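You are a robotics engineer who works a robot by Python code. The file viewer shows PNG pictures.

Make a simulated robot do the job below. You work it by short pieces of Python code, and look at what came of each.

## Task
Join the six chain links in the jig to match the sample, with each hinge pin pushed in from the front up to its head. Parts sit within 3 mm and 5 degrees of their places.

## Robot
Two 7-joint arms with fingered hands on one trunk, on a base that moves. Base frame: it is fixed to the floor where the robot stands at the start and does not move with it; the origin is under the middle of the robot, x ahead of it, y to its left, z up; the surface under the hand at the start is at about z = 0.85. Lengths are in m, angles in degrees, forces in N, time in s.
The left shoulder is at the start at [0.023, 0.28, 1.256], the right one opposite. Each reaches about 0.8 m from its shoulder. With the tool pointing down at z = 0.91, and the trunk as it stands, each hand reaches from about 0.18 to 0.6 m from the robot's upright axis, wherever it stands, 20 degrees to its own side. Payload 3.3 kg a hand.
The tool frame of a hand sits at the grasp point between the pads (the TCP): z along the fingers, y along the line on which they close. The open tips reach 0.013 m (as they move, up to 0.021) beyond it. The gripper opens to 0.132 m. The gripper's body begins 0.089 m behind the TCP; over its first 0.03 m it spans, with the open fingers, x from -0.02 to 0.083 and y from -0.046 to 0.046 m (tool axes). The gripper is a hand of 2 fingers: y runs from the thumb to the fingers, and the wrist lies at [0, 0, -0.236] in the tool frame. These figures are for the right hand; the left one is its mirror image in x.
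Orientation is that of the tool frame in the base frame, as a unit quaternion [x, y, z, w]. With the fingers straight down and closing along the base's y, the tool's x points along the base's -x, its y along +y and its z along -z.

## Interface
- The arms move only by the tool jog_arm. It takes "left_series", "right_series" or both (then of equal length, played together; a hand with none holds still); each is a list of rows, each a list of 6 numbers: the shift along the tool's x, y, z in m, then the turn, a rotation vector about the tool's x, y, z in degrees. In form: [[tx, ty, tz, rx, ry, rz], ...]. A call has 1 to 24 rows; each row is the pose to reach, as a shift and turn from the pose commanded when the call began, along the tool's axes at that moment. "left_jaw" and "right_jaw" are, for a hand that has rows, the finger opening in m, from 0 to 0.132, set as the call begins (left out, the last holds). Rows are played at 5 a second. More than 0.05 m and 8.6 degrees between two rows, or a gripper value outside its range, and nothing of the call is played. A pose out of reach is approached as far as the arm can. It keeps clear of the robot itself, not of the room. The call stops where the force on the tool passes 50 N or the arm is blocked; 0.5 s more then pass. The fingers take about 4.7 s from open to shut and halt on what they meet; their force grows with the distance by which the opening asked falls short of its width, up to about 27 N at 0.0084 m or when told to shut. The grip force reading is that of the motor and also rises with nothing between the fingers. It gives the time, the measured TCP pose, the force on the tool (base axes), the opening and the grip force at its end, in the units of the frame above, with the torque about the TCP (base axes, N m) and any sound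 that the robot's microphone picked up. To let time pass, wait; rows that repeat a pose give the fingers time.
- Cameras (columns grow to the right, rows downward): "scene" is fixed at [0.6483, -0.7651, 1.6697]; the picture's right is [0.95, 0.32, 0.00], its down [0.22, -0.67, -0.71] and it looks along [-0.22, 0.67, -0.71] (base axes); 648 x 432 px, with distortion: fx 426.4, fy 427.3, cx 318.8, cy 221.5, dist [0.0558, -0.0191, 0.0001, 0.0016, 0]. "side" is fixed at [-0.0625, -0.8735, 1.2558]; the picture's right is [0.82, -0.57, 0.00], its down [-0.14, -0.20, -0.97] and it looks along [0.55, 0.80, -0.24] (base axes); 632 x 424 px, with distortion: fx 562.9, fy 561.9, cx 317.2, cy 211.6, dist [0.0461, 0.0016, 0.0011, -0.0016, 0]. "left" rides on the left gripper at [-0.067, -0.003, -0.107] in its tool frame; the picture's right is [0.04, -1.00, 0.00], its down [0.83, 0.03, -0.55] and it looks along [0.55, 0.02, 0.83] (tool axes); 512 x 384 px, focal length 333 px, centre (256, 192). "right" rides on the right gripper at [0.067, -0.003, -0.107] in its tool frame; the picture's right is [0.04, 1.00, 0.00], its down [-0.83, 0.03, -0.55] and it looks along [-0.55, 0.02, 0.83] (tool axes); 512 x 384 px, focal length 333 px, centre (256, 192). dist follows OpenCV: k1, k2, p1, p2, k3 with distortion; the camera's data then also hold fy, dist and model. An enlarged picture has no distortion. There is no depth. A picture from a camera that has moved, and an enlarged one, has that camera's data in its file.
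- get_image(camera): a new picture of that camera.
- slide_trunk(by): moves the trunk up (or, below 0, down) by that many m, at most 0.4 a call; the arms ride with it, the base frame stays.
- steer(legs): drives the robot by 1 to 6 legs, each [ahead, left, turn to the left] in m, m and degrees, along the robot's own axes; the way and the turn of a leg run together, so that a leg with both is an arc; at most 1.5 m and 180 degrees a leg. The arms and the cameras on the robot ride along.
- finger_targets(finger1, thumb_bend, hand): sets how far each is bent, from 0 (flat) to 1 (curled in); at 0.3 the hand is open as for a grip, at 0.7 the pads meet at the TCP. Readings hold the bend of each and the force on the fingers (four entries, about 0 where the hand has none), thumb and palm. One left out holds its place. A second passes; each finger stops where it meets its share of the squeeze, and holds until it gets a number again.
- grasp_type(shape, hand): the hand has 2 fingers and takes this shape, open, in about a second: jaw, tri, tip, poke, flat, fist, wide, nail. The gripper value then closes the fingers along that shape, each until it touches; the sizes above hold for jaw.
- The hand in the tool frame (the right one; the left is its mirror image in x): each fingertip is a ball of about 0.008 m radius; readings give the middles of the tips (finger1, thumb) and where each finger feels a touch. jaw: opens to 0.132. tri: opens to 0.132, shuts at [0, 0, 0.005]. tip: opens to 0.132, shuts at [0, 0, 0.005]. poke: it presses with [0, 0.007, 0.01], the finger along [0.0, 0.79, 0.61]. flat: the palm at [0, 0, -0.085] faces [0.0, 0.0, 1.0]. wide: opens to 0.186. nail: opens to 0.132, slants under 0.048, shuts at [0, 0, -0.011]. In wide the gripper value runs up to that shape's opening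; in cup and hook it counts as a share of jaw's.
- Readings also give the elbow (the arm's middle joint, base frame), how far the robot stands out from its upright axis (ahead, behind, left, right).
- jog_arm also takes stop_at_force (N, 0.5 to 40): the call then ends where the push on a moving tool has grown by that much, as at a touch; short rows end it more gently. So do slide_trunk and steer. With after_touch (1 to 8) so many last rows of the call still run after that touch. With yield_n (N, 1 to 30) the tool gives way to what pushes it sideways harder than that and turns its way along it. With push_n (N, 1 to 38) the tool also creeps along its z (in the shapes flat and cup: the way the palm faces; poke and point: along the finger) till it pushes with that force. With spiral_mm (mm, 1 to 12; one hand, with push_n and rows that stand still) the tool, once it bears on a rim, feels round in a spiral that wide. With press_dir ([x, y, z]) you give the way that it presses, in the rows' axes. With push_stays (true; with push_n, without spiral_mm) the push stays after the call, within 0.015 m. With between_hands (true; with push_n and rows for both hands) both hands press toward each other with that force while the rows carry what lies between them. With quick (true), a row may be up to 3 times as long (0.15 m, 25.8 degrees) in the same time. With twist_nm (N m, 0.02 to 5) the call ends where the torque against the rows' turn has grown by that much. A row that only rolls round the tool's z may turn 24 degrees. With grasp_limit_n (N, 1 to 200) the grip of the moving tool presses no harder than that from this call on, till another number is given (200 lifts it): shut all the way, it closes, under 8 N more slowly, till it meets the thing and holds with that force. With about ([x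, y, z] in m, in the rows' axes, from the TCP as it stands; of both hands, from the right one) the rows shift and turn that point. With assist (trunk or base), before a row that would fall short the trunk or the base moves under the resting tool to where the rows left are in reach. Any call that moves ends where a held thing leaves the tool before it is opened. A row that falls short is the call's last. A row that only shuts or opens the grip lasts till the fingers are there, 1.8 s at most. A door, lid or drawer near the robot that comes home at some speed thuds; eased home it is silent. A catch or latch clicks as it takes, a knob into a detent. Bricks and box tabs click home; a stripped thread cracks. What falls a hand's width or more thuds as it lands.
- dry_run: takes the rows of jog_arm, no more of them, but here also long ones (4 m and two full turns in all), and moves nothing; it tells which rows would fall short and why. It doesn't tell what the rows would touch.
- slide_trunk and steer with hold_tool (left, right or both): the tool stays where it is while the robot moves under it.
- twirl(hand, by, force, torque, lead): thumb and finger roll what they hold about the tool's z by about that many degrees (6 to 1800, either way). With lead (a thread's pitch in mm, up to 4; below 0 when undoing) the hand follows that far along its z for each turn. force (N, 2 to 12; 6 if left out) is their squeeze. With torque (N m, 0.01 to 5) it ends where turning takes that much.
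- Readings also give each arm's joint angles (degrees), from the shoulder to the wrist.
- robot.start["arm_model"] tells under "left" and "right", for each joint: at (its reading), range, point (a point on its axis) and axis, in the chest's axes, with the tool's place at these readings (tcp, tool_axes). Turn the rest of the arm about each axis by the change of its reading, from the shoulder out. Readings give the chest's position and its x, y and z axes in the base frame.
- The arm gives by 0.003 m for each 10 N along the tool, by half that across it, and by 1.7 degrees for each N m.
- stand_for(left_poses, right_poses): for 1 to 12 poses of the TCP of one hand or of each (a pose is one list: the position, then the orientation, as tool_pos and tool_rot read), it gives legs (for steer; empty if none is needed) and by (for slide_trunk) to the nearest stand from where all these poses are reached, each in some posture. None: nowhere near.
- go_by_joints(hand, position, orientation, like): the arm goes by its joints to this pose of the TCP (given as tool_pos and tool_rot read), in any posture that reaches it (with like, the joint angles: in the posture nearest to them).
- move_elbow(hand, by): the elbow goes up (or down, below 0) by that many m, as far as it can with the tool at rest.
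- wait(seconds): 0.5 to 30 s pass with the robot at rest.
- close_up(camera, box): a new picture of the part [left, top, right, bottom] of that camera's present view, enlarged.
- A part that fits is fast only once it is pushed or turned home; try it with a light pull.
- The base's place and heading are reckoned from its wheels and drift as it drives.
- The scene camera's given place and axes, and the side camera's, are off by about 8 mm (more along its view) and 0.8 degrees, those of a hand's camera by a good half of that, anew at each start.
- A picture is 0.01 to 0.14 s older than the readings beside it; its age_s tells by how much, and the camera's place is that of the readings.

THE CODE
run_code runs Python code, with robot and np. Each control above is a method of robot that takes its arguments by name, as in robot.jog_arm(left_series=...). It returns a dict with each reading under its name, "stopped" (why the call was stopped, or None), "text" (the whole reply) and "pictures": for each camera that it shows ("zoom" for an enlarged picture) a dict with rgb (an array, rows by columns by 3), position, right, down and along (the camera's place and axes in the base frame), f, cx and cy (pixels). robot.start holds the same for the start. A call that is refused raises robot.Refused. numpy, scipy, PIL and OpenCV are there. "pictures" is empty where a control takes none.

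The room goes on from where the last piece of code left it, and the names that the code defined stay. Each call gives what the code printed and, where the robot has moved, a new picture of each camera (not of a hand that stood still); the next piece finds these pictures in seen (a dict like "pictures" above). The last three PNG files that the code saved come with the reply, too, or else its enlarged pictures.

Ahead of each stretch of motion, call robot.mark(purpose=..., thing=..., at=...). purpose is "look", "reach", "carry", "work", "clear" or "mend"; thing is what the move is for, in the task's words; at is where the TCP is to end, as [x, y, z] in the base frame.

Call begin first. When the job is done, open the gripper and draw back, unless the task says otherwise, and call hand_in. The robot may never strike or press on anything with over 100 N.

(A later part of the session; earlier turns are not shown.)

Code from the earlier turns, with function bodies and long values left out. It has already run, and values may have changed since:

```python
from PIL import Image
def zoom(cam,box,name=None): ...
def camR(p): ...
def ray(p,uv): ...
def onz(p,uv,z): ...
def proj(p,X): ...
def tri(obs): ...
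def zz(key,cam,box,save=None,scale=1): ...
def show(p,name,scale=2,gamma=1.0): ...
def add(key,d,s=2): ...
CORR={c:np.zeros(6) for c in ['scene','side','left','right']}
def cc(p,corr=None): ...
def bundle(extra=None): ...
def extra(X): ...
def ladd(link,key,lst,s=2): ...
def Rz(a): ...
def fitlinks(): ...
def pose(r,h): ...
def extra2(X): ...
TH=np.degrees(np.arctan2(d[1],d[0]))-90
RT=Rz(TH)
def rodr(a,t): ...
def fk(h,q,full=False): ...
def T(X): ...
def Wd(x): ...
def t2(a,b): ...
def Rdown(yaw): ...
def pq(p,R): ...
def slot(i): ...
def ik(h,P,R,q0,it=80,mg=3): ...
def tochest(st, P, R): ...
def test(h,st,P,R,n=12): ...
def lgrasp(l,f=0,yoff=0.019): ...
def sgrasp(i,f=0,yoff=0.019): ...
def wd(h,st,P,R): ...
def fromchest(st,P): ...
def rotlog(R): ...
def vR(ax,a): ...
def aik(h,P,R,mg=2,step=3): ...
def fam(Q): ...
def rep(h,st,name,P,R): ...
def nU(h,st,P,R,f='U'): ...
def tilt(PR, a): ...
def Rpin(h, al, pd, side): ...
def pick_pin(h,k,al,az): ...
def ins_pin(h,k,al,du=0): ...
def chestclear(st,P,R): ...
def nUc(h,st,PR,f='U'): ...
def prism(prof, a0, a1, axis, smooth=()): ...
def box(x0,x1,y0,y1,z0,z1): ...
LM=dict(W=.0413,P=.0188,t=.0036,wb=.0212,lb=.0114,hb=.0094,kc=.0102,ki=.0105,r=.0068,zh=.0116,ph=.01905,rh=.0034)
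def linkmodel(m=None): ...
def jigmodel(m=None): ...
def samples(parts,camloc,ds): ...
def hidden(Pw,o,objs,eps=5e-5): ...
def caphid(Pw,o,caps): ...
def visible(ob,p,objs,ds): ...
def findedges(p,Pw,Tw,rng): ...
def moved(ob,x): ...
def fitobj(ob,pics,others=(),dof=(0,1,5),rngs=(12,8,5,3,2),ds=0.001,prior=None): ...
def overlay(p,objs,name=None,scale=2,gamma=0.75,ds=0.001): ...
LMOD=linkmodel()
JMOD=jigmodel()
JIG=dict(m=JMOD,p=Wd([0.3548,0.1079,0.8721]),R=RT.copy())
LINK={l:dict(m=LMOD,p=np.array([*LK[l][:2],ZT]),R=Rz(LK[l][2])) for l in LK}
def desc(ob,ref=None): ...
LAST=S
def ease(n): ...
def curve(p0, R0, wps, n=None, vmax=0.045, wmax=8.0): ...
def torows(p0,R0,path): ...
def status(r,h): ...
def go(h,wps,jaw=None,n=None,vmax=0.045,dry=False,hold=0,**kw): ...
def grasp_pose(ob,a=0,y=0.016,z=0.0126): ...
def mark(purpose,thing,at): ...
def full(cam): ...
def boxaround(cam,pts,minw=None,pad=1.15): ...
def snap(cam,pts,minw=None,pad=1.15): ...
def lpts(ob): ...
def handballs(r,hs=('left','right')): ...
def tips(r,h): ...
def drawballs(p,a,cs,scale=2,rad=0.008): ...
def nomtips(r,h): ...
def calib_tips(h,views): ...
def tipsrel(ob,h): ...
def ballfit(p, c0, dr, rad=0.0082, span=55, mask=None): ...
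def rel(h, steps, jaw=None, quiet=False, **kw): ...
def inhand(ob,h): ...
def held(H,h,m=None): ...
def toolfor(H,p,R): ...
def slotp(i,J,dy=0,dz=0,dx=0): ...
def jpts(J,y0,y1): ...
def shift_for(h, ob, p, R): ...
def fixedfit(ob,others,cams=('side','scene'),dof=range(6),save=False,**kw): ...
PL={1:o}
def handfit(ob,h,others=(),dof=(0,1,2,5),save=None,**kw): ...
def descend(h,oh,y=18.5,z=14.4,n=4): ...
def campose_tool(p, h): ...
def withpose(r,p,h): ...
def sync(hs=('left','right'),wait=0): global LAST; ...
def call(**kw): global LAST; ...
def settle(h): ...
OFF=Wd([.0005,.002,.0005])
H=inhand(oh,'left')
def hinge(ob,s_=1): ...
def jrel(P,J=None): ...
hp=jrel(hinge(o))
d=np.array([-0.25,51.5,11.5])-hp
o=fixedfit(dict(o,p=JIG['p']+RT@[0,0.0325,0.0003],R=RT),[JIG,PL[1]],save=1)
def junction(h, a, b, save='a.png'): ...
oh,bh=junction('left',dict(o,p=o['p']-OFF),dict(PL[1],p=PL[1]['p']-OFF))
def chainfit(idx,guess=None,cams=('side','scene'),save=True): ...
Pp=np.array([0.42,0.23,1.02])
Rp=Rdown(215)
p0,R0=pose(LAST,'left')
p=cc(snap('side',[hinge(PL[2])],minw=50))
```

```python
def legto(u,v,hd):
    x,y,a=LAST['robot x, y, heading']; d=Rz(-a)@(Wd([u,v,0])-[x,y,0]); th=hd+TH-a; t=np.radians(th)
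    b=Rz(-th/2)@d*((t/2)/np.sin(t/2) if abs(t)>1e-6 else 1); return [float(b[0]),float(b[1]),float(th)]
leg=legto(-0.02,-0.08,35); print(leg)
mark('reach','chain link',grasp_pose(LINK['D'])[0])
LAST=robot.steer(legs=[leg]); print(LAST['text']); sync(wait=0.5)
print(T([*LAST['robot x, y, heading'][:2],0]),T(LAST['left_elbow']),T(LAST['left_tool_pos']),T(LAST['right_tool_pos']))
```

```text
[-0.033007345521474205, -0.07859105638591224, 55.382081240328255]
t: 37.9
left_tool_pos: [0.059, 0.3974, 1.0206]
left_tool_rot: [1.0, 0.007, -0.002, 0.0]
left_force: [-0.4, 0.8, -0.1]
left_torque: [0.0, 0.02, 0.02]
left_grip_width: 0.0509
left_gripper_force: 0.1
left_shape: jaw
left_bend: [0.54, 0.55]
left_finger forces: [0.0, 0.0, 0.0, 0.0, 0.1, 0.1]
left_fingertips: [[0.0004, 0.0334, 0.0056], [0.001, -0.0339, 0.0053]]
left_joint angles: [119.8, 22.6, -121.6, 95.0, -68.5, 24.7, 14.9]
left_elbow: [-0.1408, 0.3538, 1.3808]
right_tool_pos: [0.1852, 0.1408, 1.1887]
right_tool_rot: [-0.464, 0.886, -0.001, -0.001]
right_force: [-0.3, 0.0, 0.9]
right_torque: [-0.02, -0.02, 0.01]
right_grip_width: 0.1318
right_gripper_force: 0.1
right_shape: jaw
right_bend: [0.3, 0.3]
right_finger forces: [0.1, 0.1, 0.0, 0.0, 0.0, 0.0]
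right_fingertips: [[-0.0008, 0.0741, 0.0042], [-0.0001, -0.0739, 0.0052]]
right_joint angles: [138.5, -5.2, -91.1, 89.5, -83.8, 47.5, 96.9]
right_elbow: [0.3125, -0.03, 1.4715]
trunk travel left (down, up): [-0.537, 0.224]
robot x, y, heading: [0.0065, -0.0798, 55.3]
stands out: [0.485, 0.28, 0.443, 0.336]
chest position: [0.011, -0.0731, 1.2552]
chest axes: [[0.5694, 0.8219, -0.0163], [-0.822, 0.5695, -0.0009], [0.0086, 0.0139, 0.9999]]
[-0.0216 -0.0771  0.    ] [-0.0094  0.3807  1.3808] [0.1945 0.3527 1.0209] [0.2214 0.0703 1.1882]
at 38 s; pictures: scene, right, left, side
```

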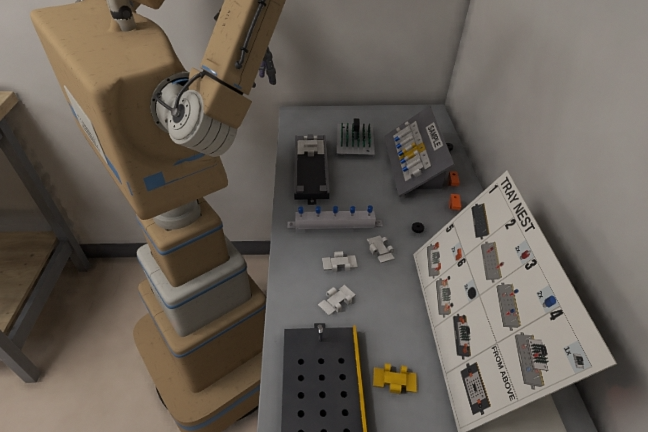

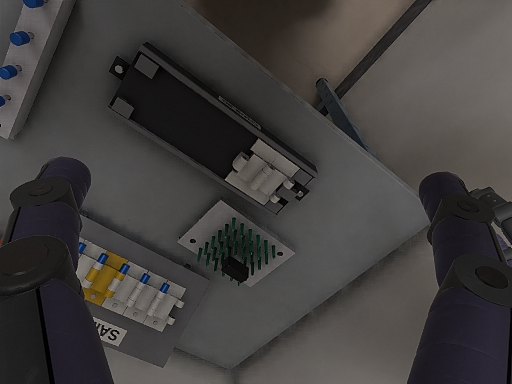

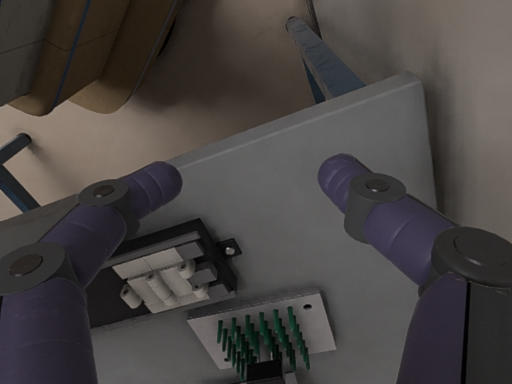

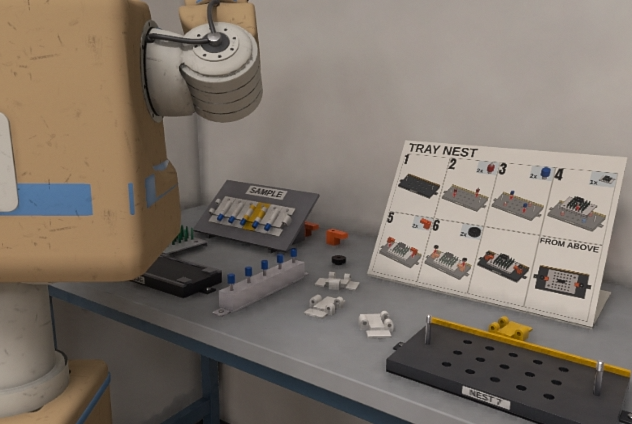

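```python
CORR['right'][2]-=0.001
for h in('left','right'):
    p=cc(snap(h,jpts(JIG,-0.145,0.145),pad=1.15))
    j=fitobj(JIG,[p],dof=(0,1,5),rngs=(25,16,10,6),ds=0.002)
    oth=[dict(PL[i],p=j['p']+j['R']@RT.T@(PL[i]['p']-JIG['p']),R=j['R']) for i in PL]
    j=fitobj(j,[p],oth,dof=(0,1,5),rngs=(5,3,2),ds=0.002); print(h,desc(j),desc(JIG))
    j6=fitobj(j,[p],oth,dof=range(6),rngs=(3,2),ds=0.002); print('  6dof',desc(j6))
overlay(p,[j]+oth,'a.png',scale=2,gamma=.6,ds=0.003)
JR=j
def toR(ob):   # world -> readings' frame
    dR=JR['R']@JIG['R'].T; return dict(ob,p=JR['p']+dR@(ob['p']-JIG['p']),R=dR@ob['R'])
def toW(ob):
    dR=JIG['R']@JR['R'].T; return dict(ob,p=JIG['p']+dR@(ob['p']-JR['p']),R=dR@ob['R'])
for l in 'BCDY':
    LINK[l]=fixedfit(LINK[l],[],dof=(0,1,5),rngs=(6,4,3,2),cams=('scene',)); print(l,desc(LINK[l]))
st=(-0.0216,-0.0771,35,0)
for l in 'BCDY': rep('right',st,l,*grasp_pose(toR(LINK[l]),0,y=.019,z=.013))
for i in (3,6): rep('right',st,i,*sgrasp(i,180))
```

```text
left T(mm) [357.3  104.49 872.1 ] rpy [ 0.    0.   -0.37] (497, 0.37) T(mm) [354.8 107.9 872.1] rpy [0. 0. 0.] None
  6dof T(mm) [357.36 104.57 871.74] rpy [ 0.25 -0.41 -0.31] (497, 0.31)
right T(mm) [357.39 103.42 872.1 ] rpy [ 0.    0.   -0.69] (1643, 0.7) T(mm) [354.8 107.9 872.1] rpy [0. 0. 0.] None
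  6dof T(mm) [356.82 103.58 873.9 ] rpy [-0.25 -0.91 -0.81] (1650, 0.26)
B T(mm) [ 419.12 -271.55  850.4 ] rpy [   0.      0.   -175.73] (637, 0.54)
C T(mm) [ 405.94 -380.46  850.4 ] rpy [   0.      0.   -140.65] (698, 0.47)
D T(mm) [ 525.44 -228.71  850.4 ] rpy [  0.     0.   -71.78] (649, 0.41)
Y T(mm) [ 507.73 -568.54  850.4 ] rpy [ 0.    0.   -9.48] (731, 0.76)
right B {'D': 1, 'X': 8, 'U': 7}
       U [ 54.  79. -71. 124. -79. -15. 163.] [ 0.375 -0.485  1.217]
       U [ 114.   75. -143.  125.  -61.  -12.  166.] [ 0.392 -0.467  1.274]
       D [ 44.  78. -59. 124. -82. -15. 163.] [ 0.372 -0.486  1.207]
       D [ 44.  78. -59. 124. -82. -15. 163.] [ 0.372 -0.486  1.207]
right C {'I': 33, 'D': 2, 'X': 31, 'U': 4}
       U [  79.  100. -103.  120.  -67.  -11.  105.] [ 0.306 -0.546  1.256]
       U [ 38. 100. -70. 121. -58.  -9. 106.] [ 0.318 -0.537  1.283]
       D [-55.  74.  43. 119. -82. -14. 102.] [ 0.289 -0.551  1.207]
       D [-62.  76.  47. 119. -79. -13. 103.] [ 0.292 -0.551  1.217]
right D {'I': 15, 'X': 3, 'D': 1, 'U': 12}
       U [ 73.  58. -81.  83. -82.  -9.  41.] [ 0.428 -0.39   1.206]
       U [ 109.   50. -145.   91.  -49.   11.   57.] [ 0.439 -0.356  1.297]
       D [ 83.  -9.  98.  84.  80.  -7. 122.] [ 0.383 -0.116  1.213]
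       D [ 83.  -9.  98.  84.  80.  -7. 122.] [ 0.383 -0.116  1.213]
right Y {'I': 39, 'D': 5, 'X': 29, 'U': 8}
       U [ 125.  100. -137.   66.  -76.    0.  -76.] [ 0.312 -0.54   1.223]
       U [ 30.  98. -66.  74. -55.  16. -62.] [ 0.327 -0.532  1.274]
       D [-39.  77.  37.  63. -82.  -7. -80.] [ 0.31  -0.539  1.206]
       D [ 12.  99. -55.  76. -49.  19. -58.] [ 0.332 -0.527  1.285]
right 3 {'D': 19, 'U': 15}
       U [ 84. -18. -97.  31. -82.   1.  -6.] [ 0.305 -0.046  1.223]
       U [ 103.  -20. -144.   60.  -40.   36.   36.] [ 0.307 -0.047  1.289]
       D [  40.  -21.  -22.   65.   -4. -109. -111.] [ 0.246 -0.094  1.065]
       D [  46.  -21.  -40.   56.   50. -110. -152.] [ 0.255 -0.08   1.085]
right 6 {'U': 17}
       U [ 85.  12. -97.  89. -82.  -5.  22.] [ 0.412 -0.156  1.226]
       U [ 113.   -3. -143.   98.  -34.   15.   43.] [ 0.365 -0.11   1.344]
at 38 s; pictures: a.png
```

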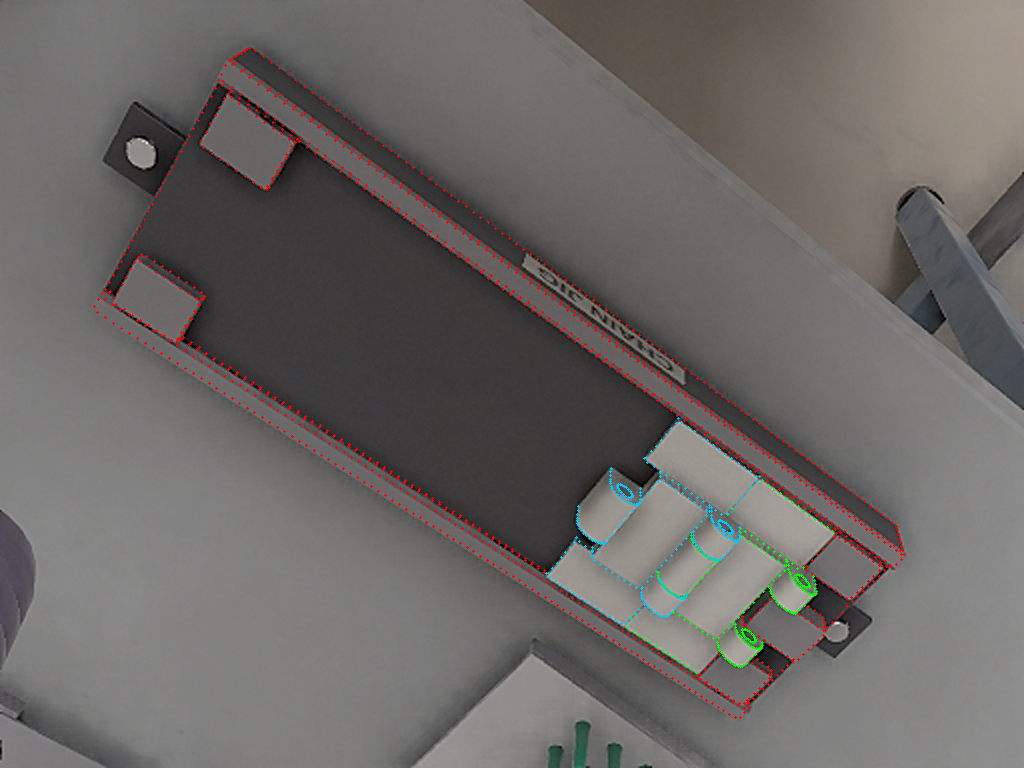

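```python
JR=dict(JR,p=Wd([.3574,.1035,.8721]),R=Rz(TH-0.5))
Pg,Rg=grasp_pose(toR(LINK['D']),0,y=.019,z=.013)
w=[(Pg+Wd([-.03,.02,0.13]),Rg),(Pg+[0,0,0.07],Rg),(Pg+[0,0,0.02],Rg)]
go('right',w,dry=True)
mark('reach','chain link',Pg)
r=go('right',w,jaw=0.056,n=16); settle('right')
tp=tips(LAST,'right'); ptr=snap('right',tp,pad=1.4)
x=calib_tips('right',[(ptr,LAST)]); print(CORR['right'][:3]*1000,LAST['right_fingertips'])
```

```text
18 every row is in reach
right fingertips at the last pose, as now bent (base frame): [[0.544, 0.031, 0.884], [0.635, -0.086, 0.883]]
right t 42.5 stop None T [ 543.2 -229.4  889.6] F(T) [-0.7  0.1  0. ] w 0.0563 g 0.0 q [104.3, 57.8, -126.2, 93.6, -64.6, 5.5, 51.9] elb [ 0.434 -0.387  1.284]
    ["right joints allow a turn about the tool's z of: [120.0, -230.0]"]
    err mm [-0.  -0.6  1.2] deg [ 0.34 -0.01  0.17]
    settled 1 [ 540.5 -230.1  888.9] by [-2.7 -0.7 -0.7]
right [ 1.4782 -4.7371 -1.9389  8.1991] 0.24279980001835788
[ 1.4612 -4.2839 -2.4783] [[-0.0003, 0.0361, 0.0053], [-0.0005, -0.0371, 0.0048]]
at 43 s; pictures: scene, right, side, 182_zoom.png
```

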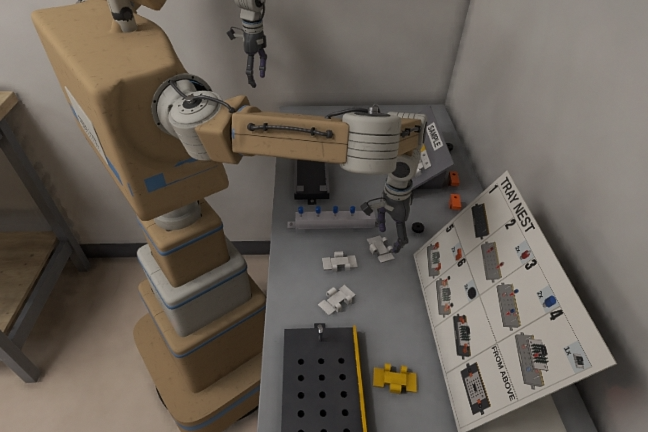

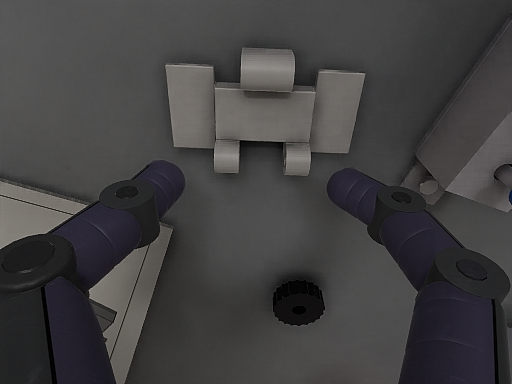

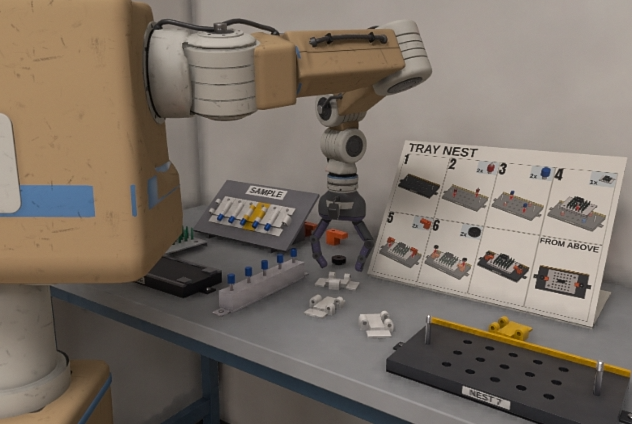

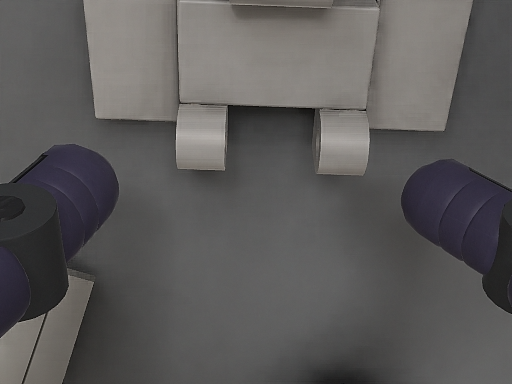

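```python
CORR['right'][:3]=x[:3]+[0,0,-0.002]
oh=handfit(toR(LINK['D']),'right',save='a.png'); print(desc(oh)); print(tipsrel(oh,'right'))
oh6=handfit(oh,'right',dof=range(6),rngs=(4,3,2)); print(desc(oh6)); t=tipsrel(oh6,'right'); print(t)
def tipsfixed(h,guess,cams=('side','scene'),save='b.png'):
    out=[];ims=[];P=[cc(snap(c,guess,minw=65)) for c in cams]; R=pose(LAST,h)[1]
    for g,s_ in zip(guess,(1,-1)):
        X_,e=tri([(p,ballfit(p,g,R@[0,-s_,0.15],span=50)) for p in P]); out.append(X_); print('   resid',e*1000)
    if save: Image.fromarray(np.hstack([drawballs(p,overlay(p,[],None,scale=1.2),out,scale=1.2,rad=.0082)[:500] for p in P])).save(save)
    return out
D_=fixedfit(LINK['D'],[],dof=(0,1,2,5),rngs=(4,3,2)); print(desc(D_))
tf=tipsfixed('right',[D_['p']+D_['R']@c/1000 for c in t]); print([jrel(c,D_) for c in tf])
```

```text
T(mm) [ 521.01 -233.75  850.71] rpy [  0.    0.  -72.3] (643, 0.5)
[[-34.15  19.57  33.44]
 [ 39.05  19.83  33.25]]
T(mm) [ 520.83 -233.9   851.11] rpy [ -0.83  -0.4  -72.42] (636, 0.44)
[[-34.05  19.22  33.56]
 [ 39.14  19.65  32.87]]
T(mm) [ 525.54 -228.19  849.89] rpy [  0.     0.   -71.77] (1235, 0.46)
   resid [0.1101 0.1101]
   resid [0.3856 0.3856]
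[array([-34.0853,  18.4242,  34.8466]), array([38.5987, 19.0489, 35.2294])]
at 43 s; pictures: a.png, b.png
```

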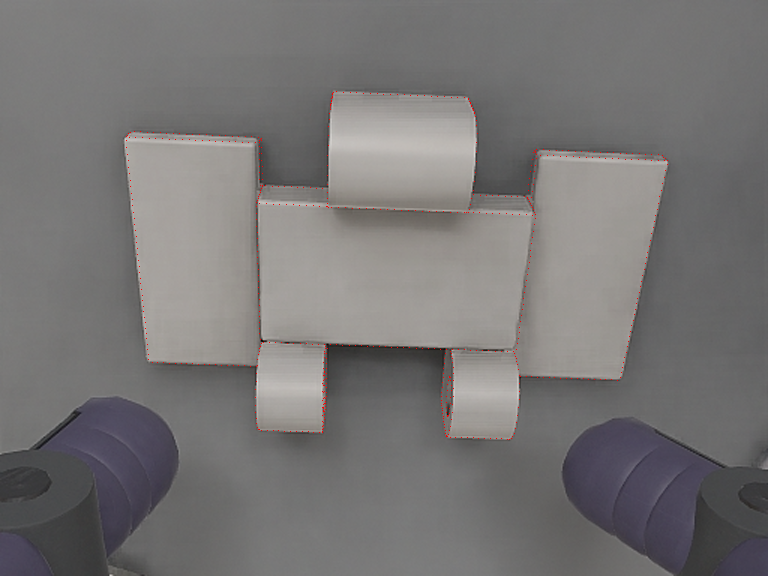

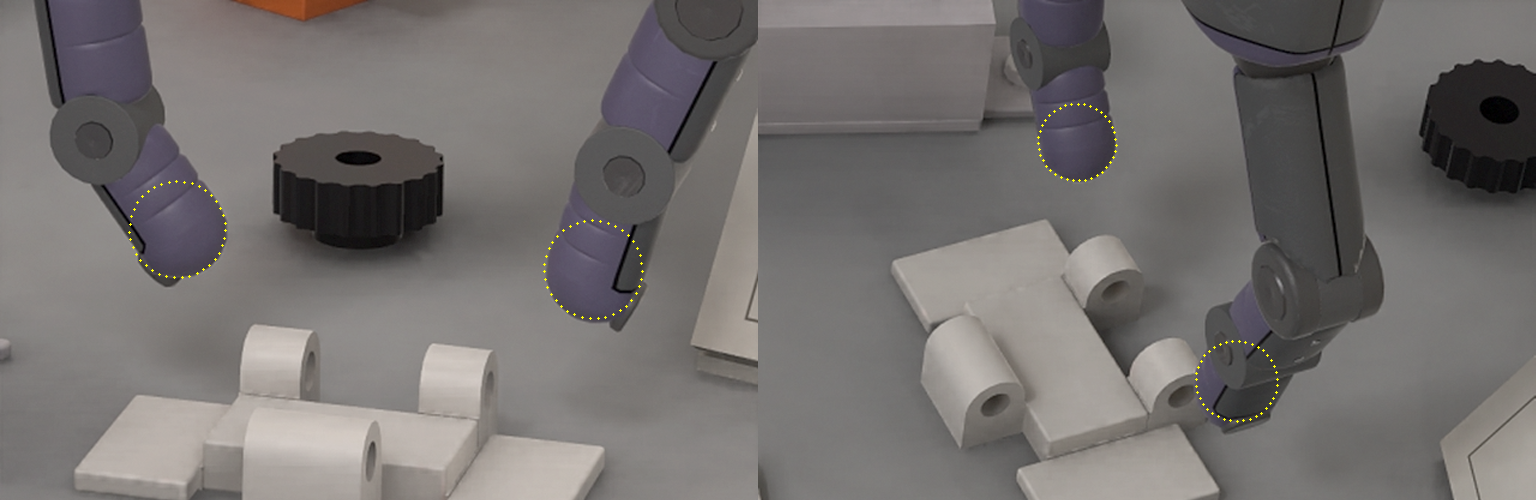

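```python
CORR['right'][:3]=x[:3]+[0,0,-0.0003]
def pinch(h,oh,y=19.0,z=13.0,jaw=0.030):
    global r
    r=descend(h,oh,y,z); settle(h)
    oh=handfit(oh,h,rngs=(14,8,5,3,2)); t=tipsrel(oh,h); print(t); c=t.mean(0)
    e=np.array([0,y,z])-c
    assert np.abs(e).max()<3, e
    d=T(oh['R']@e)*0.8
    r=rel(h,[d]*7,jaw=jaw,grasp_limit_n=200); settle(h)
    oh=handfit(oh,h,dof=range(6),rngs=(14,8,5,3,2),save='a.png'); print(desc(oh)); print(tipsrel(oh,h))
    return oh
oh=handfit(oh,'right'); print(tipsrel(oh,'right'))
oh=pinch('right',oh)
```

```text
[[-34.14  18.67  34.75]
 [ 39.06  18.95  34.56]]
right t 43.7 stop None T [ 541.7 -226.2  869.4] F(T) [-1.4 -0.7  2.5] w 0.0565 g 0.0 q [100.2, 56.2, -126.0, 91.1, -61.4, 4.8, 52.0] elb [ 0.439 -0.378  1.269]
    ["right joints allow a turn about the tool's z of: [120.0, -230.0]"]
    moved [  1.2   3.9 -19.5] ff [1.9, 0.1, 0.0, 0.0, 0.9, 0.0] [[0.003, 0.0357, 0.0142], [0.0039, -0.0413, 0.0145]] tq [ 0.06 -0.02  0.03]
    settled 1 [ 541.8 -225.5  867.3] by [ 0.1  0.7 -2.1]
[[-38.03  19.62  13.12]
 [ 35.16  19.37  12.76]]
right t 45.1 stop None T [ 543.5 -228.4  867.9] F(T) [-0.5 -0.3  0.6] w 0.0384 g 26.5 q [100.2, 56.4, -126.1, 90.9, -61.4, 4.8, 51.6] elb [ 0.439 -0.378  1.269]
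    ["right joints allow a turn about the tool's z of: [120.0, -230.0]"]
    moved [ 1.7 -2.9  0.6] ff [33.7, 0.0, 0.0, 0.0, 31.8, 0.0] [[0.0001, 0.022, 0.005], [0.0006, -0.0221, 0.0049]] tq [-0.04  0.03  0.  ]
    settled 1 [ 541.8 -227.   866.3] by [-1.8  1.4 -1.6]
T(mm) [ 522.72 -232.12  849.65] rpy [  0.21  -0.17 -73.19] (537, 0.46)
[[-24.45  19.48  11.93]
 [ 25.65  20.04  11.62]]
at 45 s; pictures: scene, right, side, a.png
```

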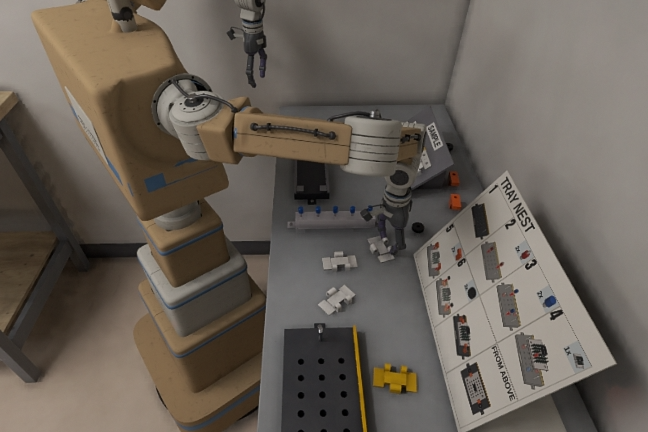

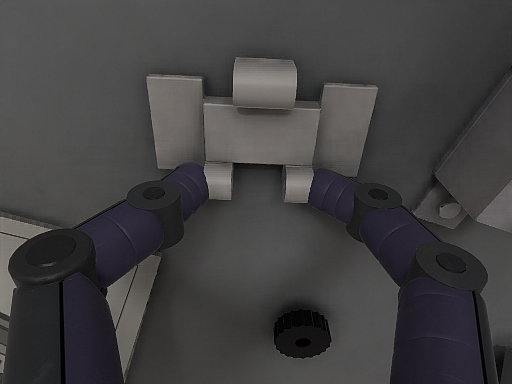

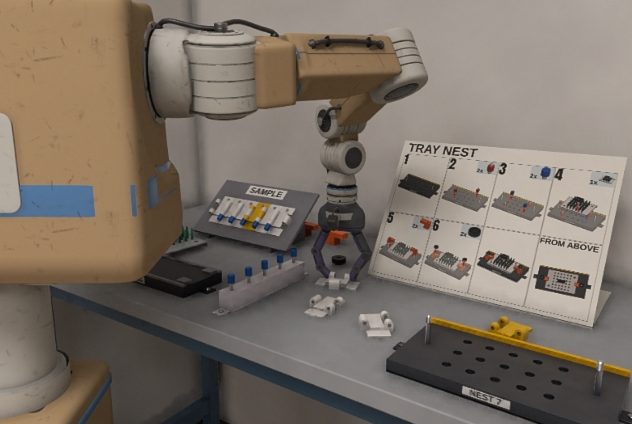

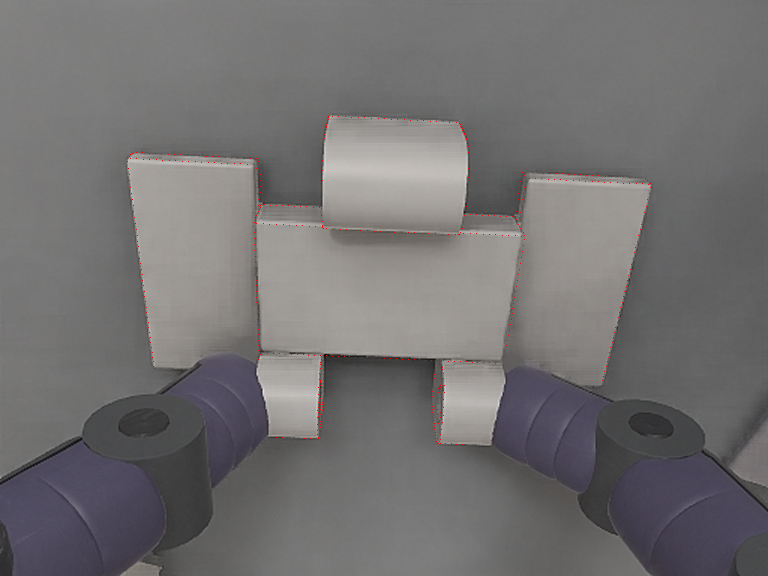

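```python
def carry(oh,i,via,dy=-0.018,dz=0.012,n=None,dry=False):
    global H,r
    H=inhand(oh,'right'); p0,R0=pose(LAST,'right')
    Pt,Rt=toolfor(H,slotp(i,JR,dy,dz),JR['R'])
    w=[(p0+[0,0,0.025],R0)]+[(Wd(v),None) for v in via]+[(Pt+[0,0,0.03],Rt),(Pt,Rt)]
    go('right',w,dry=True)
    if dry: return
    mark('carry','chain link',toolfor(H,slotp(i,JR),JR['R'])[0])
    r=go('right',w,n=n); settle('right')
def looklink(i,save='a.png'):
    # held link and the previous link, from the right hand's camera
    global JR,H
    a=handfit(held(H,'right'),'right',dof=range(6)); H=inhand(a,'right')
    b=toR(PL[i-1]); oth=[toR(PL[j]) for j in PL if j<i-1]
    pl=cc(snap('right',np.r_[lpts(a),lpts(b)],pad=1.25))
    grp=dict(m=None)
    b=fitobj(b,[pl],[a,JR]+oth,dof=(0,1,2,5),rngs=(16,10,6,4,3,2))
    dR=b['R']@PL[i-1]['R'].T; J=dict(JIG,p=b['p']+dR@(JIG['p']-PL[i-1]['p']),R=Rz(np.degrees(np.arctan2((dR@RT)[1,0],(dR@RT)[0,0]))))
    JR=J; oth=[toR(PL[j]) for j in PL if j<i-1]
    J2=fitobj(J,[pl],[a,b]+oth,dof=(0,5),rngs=(4,3,2))
    print('jig by link',desc(J),'| by rails',desc(J2))
    print('held rel jig',desc(a,J),'hinge',jrel(hinge(a),J).round(2),'prev knuckle',jrel(hinge(b,-1),J).round(2)); print(tipsrel(a,'right'))
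    if save: overlay(pl,[a,b,J2],save,scale=1.6)
    return a
carry(oh,3,[[0.53,-0.21,0.975],[0.42,-0.05,0.975]])
oh=looklink(3)
```

```text
16 every row is in reach
right fingertips at the last pose, as now bent (base frame): [[0.27, 0.23, 0.898], [0.318, 0.248, 0.897]]
right t 49.6 stop None T [359.3 123.  900.2] F(T) [ 1.3 -0.6 -0.5] w 0.0385 g 27.7 q [99.4, -9.2, -121.8, 66.5, -62.1, 20.6, 23.5] elb [ 0.352 -0.076  1.283]
    ["right joints allow a turn about the tool's z of: [160.0, -210.0]"]
    err mm [ 1.1 -1.8 -0.5] deg [ 0.28 -0.19 -0.21]
    settled 1 [359.4 123.2 900.6] by [0.1 0.3 0.4]
jig by link T(mm) [355.71 104.62 870.53] rpy [ 0.    0.   -0.84] None | by rails T(mm) [356.45 104.61 870.53] rpy [ 0.    0.   -0.88] (435, 0.43)
held rel jig rel(mm) [ 2.9  -0.52 12.29] rpy [ 3.64 -0.48  0.11] (575, 0.49) hinge [ 2.76 17.76 25.07] prev knuckle [ 0.05 39.46 11.47]
[[-24.19  19.74  11.98]
 [ 25.51  20.16  11.43]]
at 50 s; pictures: scene, right, side, a.png
```

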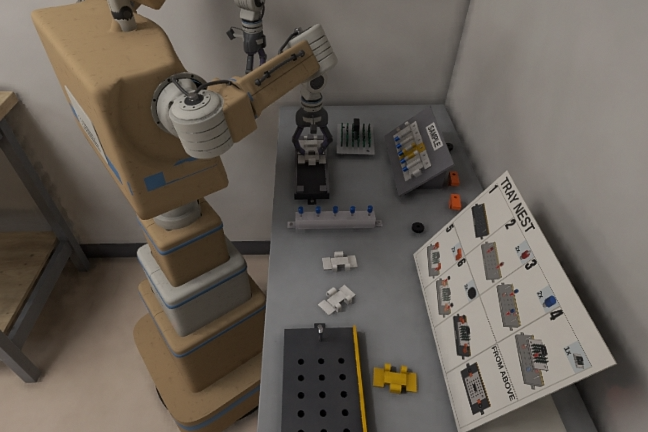

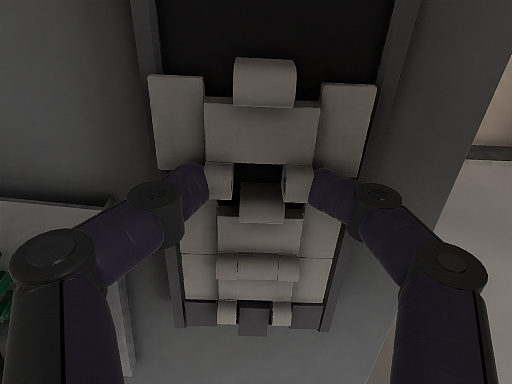

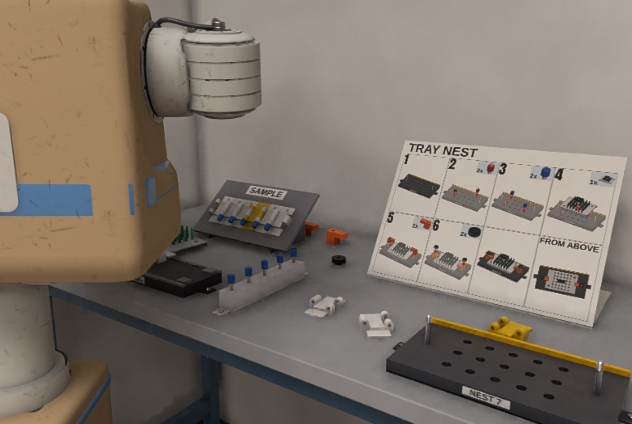

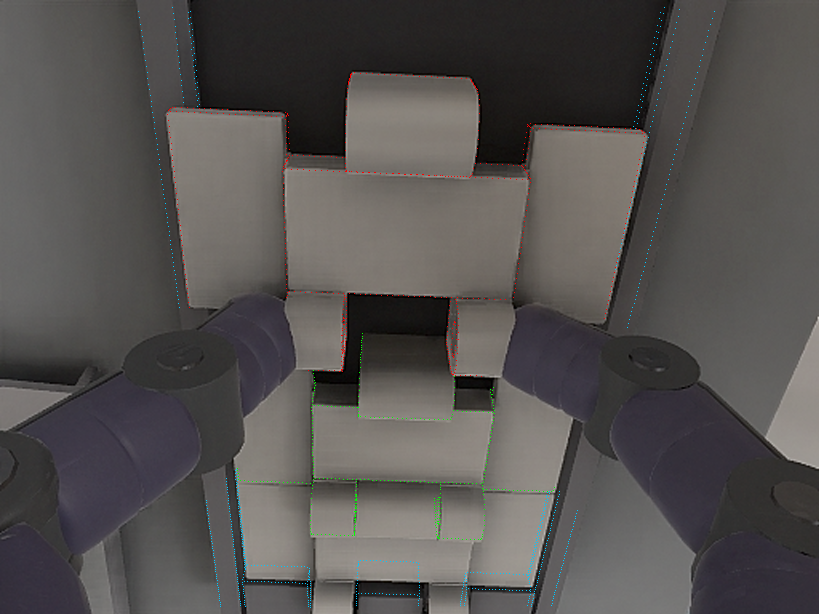

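```python
def xparts(ob,ref):
    R=ref['R'].T@ob['R']; t=ref['R'].T@(ob['p']-ref['p']); out=[]
    for k in ob['m']:
        N=k['N']@R.T; out.append(dict(N=N,D=k['D']+N@t,E=[(R@a+t,R@b+t) for a,b in k['E']],S=[(R@a+t,R@b+t,R@n1,R@n2) for a,b,n1,n2 in k['S']]))
    return out
def group(idx,extra=()): return JMOD+sum([xparts(PL[j],JIG) for j in idx],[])+sum([xparts(e,JIG) for e in extra],[])
def looklink(i,save='a.png',cams=('scene',)):
    global JR,H
    a=handfit(held(H,'right'),'right',dof=range(6),rngs=(14,8,5,3,2)); H=inhand(a,'right')
    J=dict(JR,m=group([j for j in PL if j<i]))
    pl=cc(snap('right',np.r_[lpts(a),lpts(toR(PL[i-1]))],pad=1.35))
    J=fitobj(J,[pl],[a],dof=(0,1,2,5),rngs=(12,8,5,3),ds=0.0015)
    J6=fitobj(J,[pl],[a],dof=range(6),rngs=(3,2,2),ds=0.0015)
    JR=dict(J,m=JMOD)
    print('jig',desc(J),'| 6dof',desc(J6))
    print('held rel jig',desc(a,J6),'hinge',jrel(hinge(a),J6).round(2),'prev knuckle',jrel(hinge(PL[i-1],-1)).round(2)); print(tipsrel(a,'right'))
    if save: overlay(pl,[a,J6],save,scale=1.6)
    aw=dict(a,p=JIG['p']+RT@J6['R'].T@(a['p']-J6['p']),R=RT@J6['R'].T@a['R'])
    if cams:
        af=fixedfit(aw,[JIG]+[PL[j] for j in PL if j<i],cams=cams,dof=(0,2,5) if len(cams)==1 else range(6),rngs=(6,4,3,2)); print('fixed cams',desc(af,JIG),'hinge',jrel(hinge(af)).round(2))
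    return aw
aw=looklink(3)
```

```text
jig T(mm) [355.74 102.7  872.95] rpy [ 0.   0.  -0.8] (929, 0.32) | 6dof T(mm) [355.72 102.62 872.92] rpy [ 0.07 -0.1  -0.81] (922, 0.26)
held rel jig rel(mm) [ 2.82  1.47 10.07] rpy [ 3.64 -0.13  0.09] (580, 0.51) hinge [ 2.76 19.75 22.86] prev knuckle [ 0.05 39.46 11.47]
[[-24.19  19.76  11.67]
 [ 25.51  20.19  11.33]]
fixed cams rel(mm) [ 2.86  1.41 11.  ] rpy [ 3.64 -0.12 -0.13] (549, 0.5) hinge [ 2.88 19.69 23.78]
at 50 s; pictures: a.png
```

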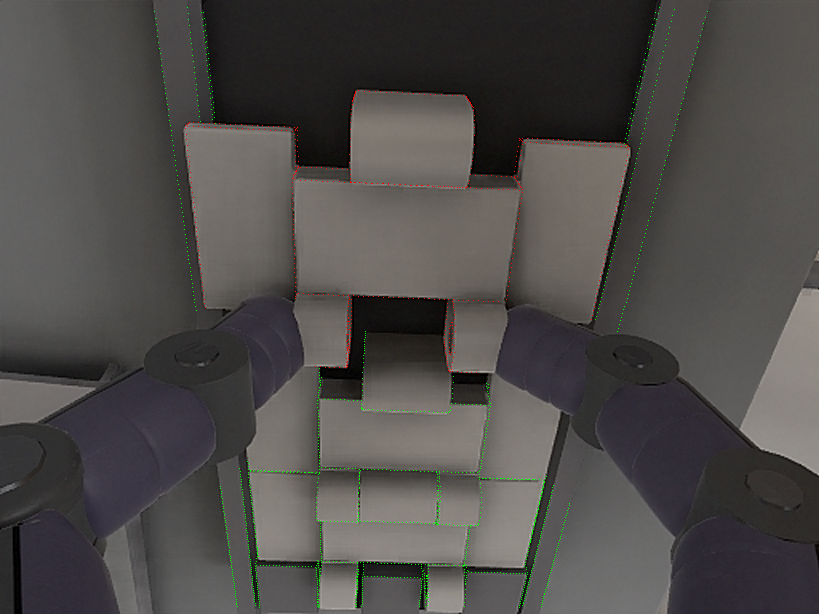

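```python
def jmove(aw,target,n=4,level=True,lead=1.6,**kw):
    # take the held link's hinge to target (jig mm) and square it
    p0,R0=pose(LAST,'right'); RJ=JR['R']
    rv=-rotlog(RT.T@aw['R']) if level else np.zeros(3)
    a=held(H,'right'); arm=RJ.T@(hinge(a)-p0)*1000
    d=np.array(target)-jrel(hinge(aw))-np.cross(rv,arm); d=T(RJ@d); rv=T(RJ@np.degrees(rv)); print('move',d.round(2),rv.round(2))
    rows=[np.r_[d[:2]*min(1,lead*k),d[2]*k,rv*min(1,lead*k)] for k in ease(n)]
    r=rel('right',rows,**kw); settle('right'); return r
r=jmove(aw,[0,22.5,12.0],n=5)
aw=looklink(3)
```

```text
move [ -2.71   3.09 -10.92] [-3.63  0.18 -0.09]
right t 51.1 stop None T [356.1 125.6 889.2] F(T) [ 0.1 -0.3 -1.3] w 0.0385 g 27.1 q [97.1, -15.5, -126.1, 56.6, -63.8, 26.7, 20.3] elb [ 0.328 -0.054  1.269]
    ["right joints allow a turn about the tool's z of: [170.0, -40.0]"]
    moved [ -3.3   2.4 -11.4] ff [34.9, 0.0, 0.0, 0.0, 32.5, 0.1] [[-0.0005, 0.0224, 0.0053], [-0.0005, -0.0229, 0.0039]] tq [ 0.05 -0.04 -0.01]
    settled 1 [357.1 124.9 888.3] by [ 1.  -0.7 -0.9]
jig T(mm) [356.9  101.61 872.3 ] rpy [ 0.    0.   -0.64] (1069, 0.28) | 6dof T(mm) [356.9  101.58 872.29] rpy [ 0.01  0.   -0.65] (1063, 0.26)
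held rel jig rel(mm) [-0.57  3.07 -0.44] rpy [-0.09 -0.37  0.07] (581, 0.51) hinge [-0.66 22.14 11.14] prev knuckle [ 0.05 39.46 11.47]
[[-24.68  19.73  12.  ]
 [ 25.92  20.17  11.38]]
fixed cams rel(mm) [-0.54  3.07  0.23] rpy [-0.09 -0.37  0.05] (591, 0.54) hinge [-0.63 22.14 11.8 ]
at 51 s; pictures: scene, right, side, a.png
```

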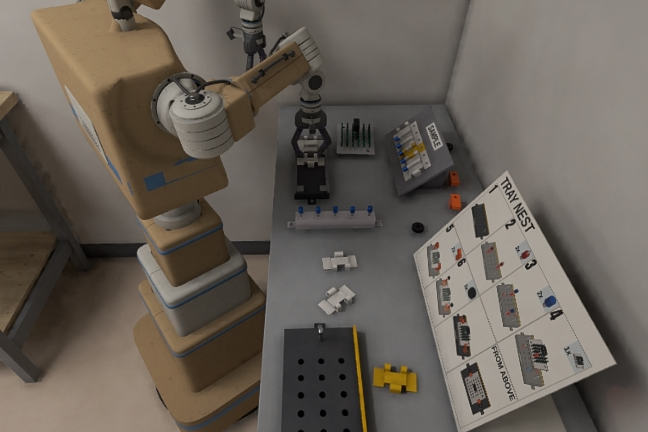

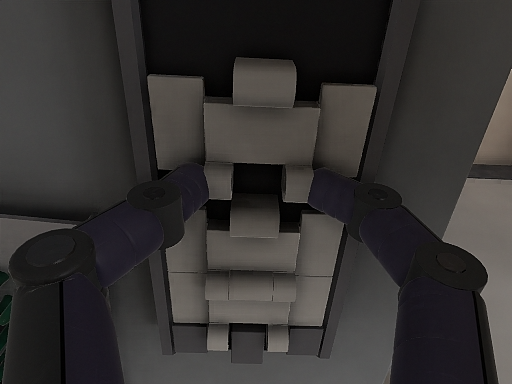

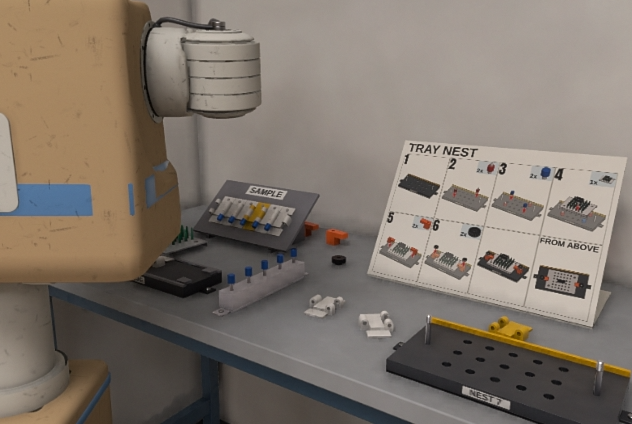

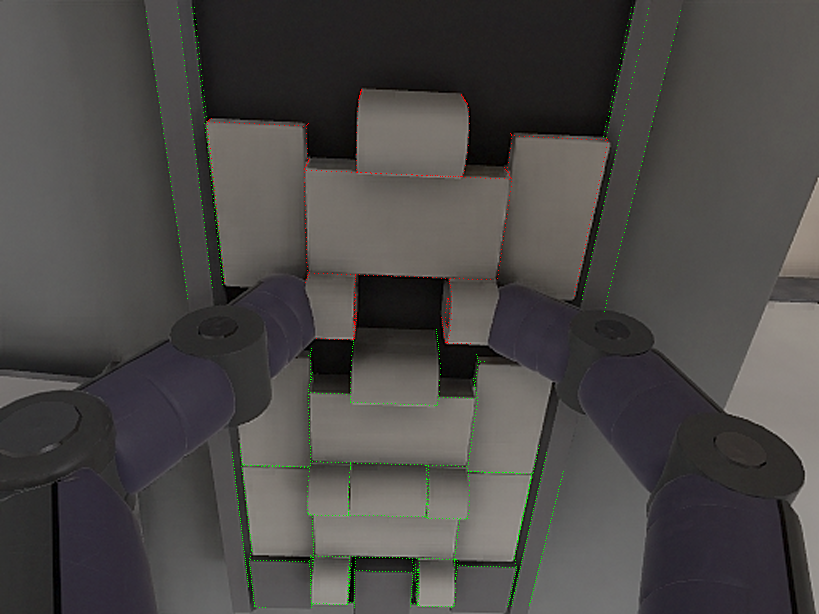

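```python
def jrows(rows): return [np.r_[T(JR['R']@np.array(r_[:3],float)),T(JR['R']@np.array(r_[3:6],float)) if len(r_)>3 else np.zeros(3)] for r_ in rows]
def slide(aw,i,extra=1.2,dz=0.0):
    d=jrel(hinge(PL[i-1],-1))-jrel(hinge(aw)); L=d[1]+extra
    r=rel('right',jrows([[d[0],y,dz] for y in (0.5,2,5,9.5,14,L)]),stop_at_force=4); settle('right')
slide(aw,3)
aw=looklink(3)
```

```text
right t 52.0 stop None T [357.4 130.4 890. ] F(T) [-0.9  0.1 -0.5] w 0.0385 g 27.1 q [96.7, -17.2, -127.5, 53.3, -63.7, 28.6, 19.2] elb [ 0.319 -0.049  1.266]
    ["right hand out of reach, approached as far as the arm can: row 4 (row 4: the arm would meet the robot's body; short by 0.005 m and 0.0 degrees)", "right joints allow a turn about the tool's z of: [60.0, 0.0]"]
    moved [0.2 5.5 1.7] ff [36.1, 0.0, 0.0, 0.0, 33.0, 0.0] [[-0.0004, 0.0219, 0.0059], [-0.0002, -0.0218, 0.0038]] tq [-0.01 -0.01 -0.01]
    settled 1 [356.  130.9 888.7] by [-1.3  0.5 -1.3]
jig T(mm) [355.26 103.13 872.35] rpy [ 0.    0.   -0.53] (931, 0.28) | 6dof T(mm) [355.24 103.07 872.36] rpy [ 0.04 -0.11 -0.55] (927, 0.26)
held rel jig rel(mm) [-0.15  7.48  0.17] rpy [0.16 0.35 0.01] (583, 0.54) hinge [-0.08 26.5  11.82] prev knuckle [ 0.05 39.46 11.47]
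[[-24.19  19.82  11.35]
 [ 25.41  20.34  11.22]]
fixed cams rel(mm) [-0.14  7.48  0.97] rpy [0.16 0.35 0.13] (623, 0.38) hinge [-0.12 26.5  12.62]
at 52 s; pictures: scene, right, side, a.png
```

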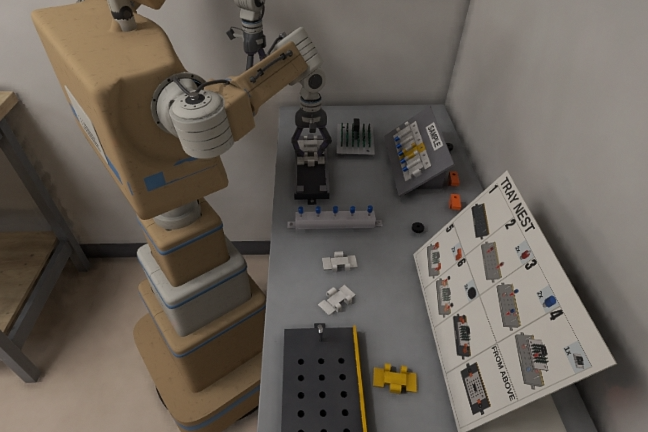

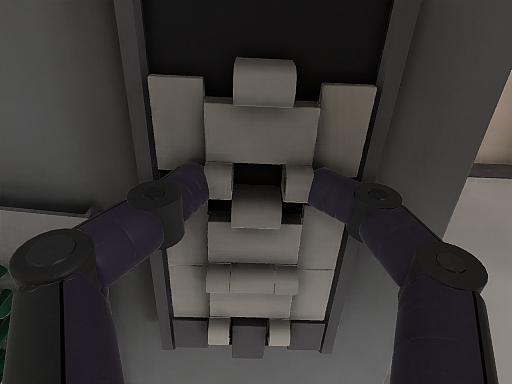

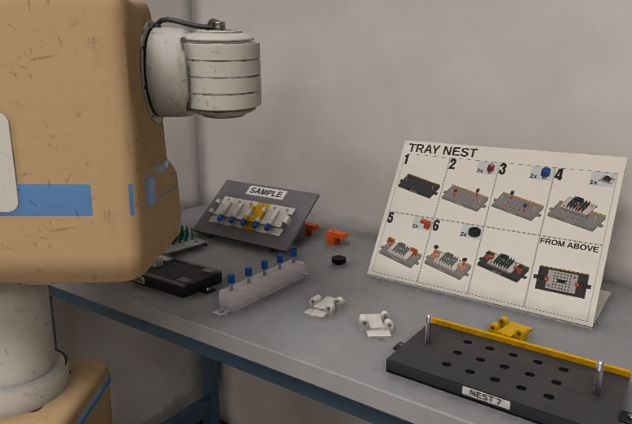

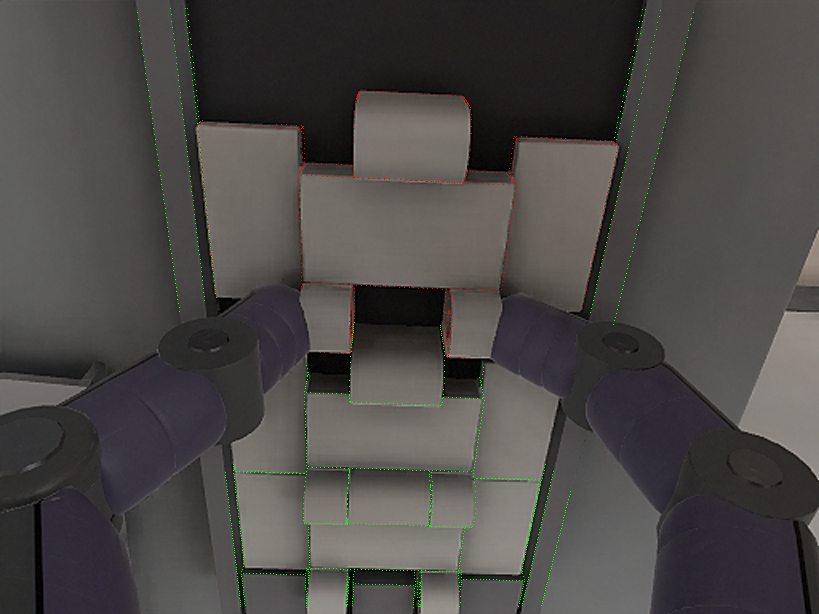

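```python
rows=jrows([[0.1,13.8*k,-0.5*min(1,2*k),4.0*k,0,0] for k in (0.15,0.4,0.7,1)])
p0,R0=pose(LAST,'right'); print(robot.dry_run(right_series=[list(map(float,np.r_[R0.T@Wd(s_[:3])/1000,R0.T@Wd(s_[3:])])) for s_ in rows])['text'])
r=rel('right',rows,stop_at_force=5); settle('right')
aw=looklink(3)
```

```text
every row is in reach
right fingertips at the last pose, as now bent (base frame): [[0.261, 0.249, 0.886], [0.307, 0.267, 0.885]]
right t 53.2 stop None T [354.9 144.2 889.4] F(T) [ 1.9 -1.1  1. ] w 0.0382 g 26.2 q [96.6, -14.8, -124.6, 56.2, -61.3, 24.3, 20.7] elb [ 0.328 -0.059  1.265]
    ["right joints allow a turn about the tool's z of: [170.0, -50.0]"]
    moved [-1.1 13.3  0.7] ff [34.5, 0.0, 0.0, 0.0, 37.9, 0.0] [[0.0014, 0.0221, 0.0051], [0.001, -0.0235, 0.0051]] tq [-0.09 -0.13  0.  ]
    settled 1 [355.9 143.4 889. ] by [ 1.  -0.8 -0.4]
jig T(mm) [355.52 103.31 872.74] rpy [ 0.    0.   -0.69] (799, 0.57) | 6dof T(mm) [355.64 103.   872.5 ] rpy [ 0.41  0.37 -0.65] (796, 0.26)
held rel jig rel(mm) [-0.6  21.22 -0.99] rpy [2.26 0.12 0.12] (515, 0.64) hinge [-0.61 39.79 11.36] prev knuckle [ 0.05 39.46 11.47]
[[-25.16  19.57  11.62]
 [ 25.83  20.    11.55]]
fixed cams rel(mm) [-0.55 21.17  0.05] rpy [2.26 0.12 0.01] (400, 0.45) hinge [-0.52 39.75 12.39]
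at 53 s; pictures: scene, right, side, a.png
```

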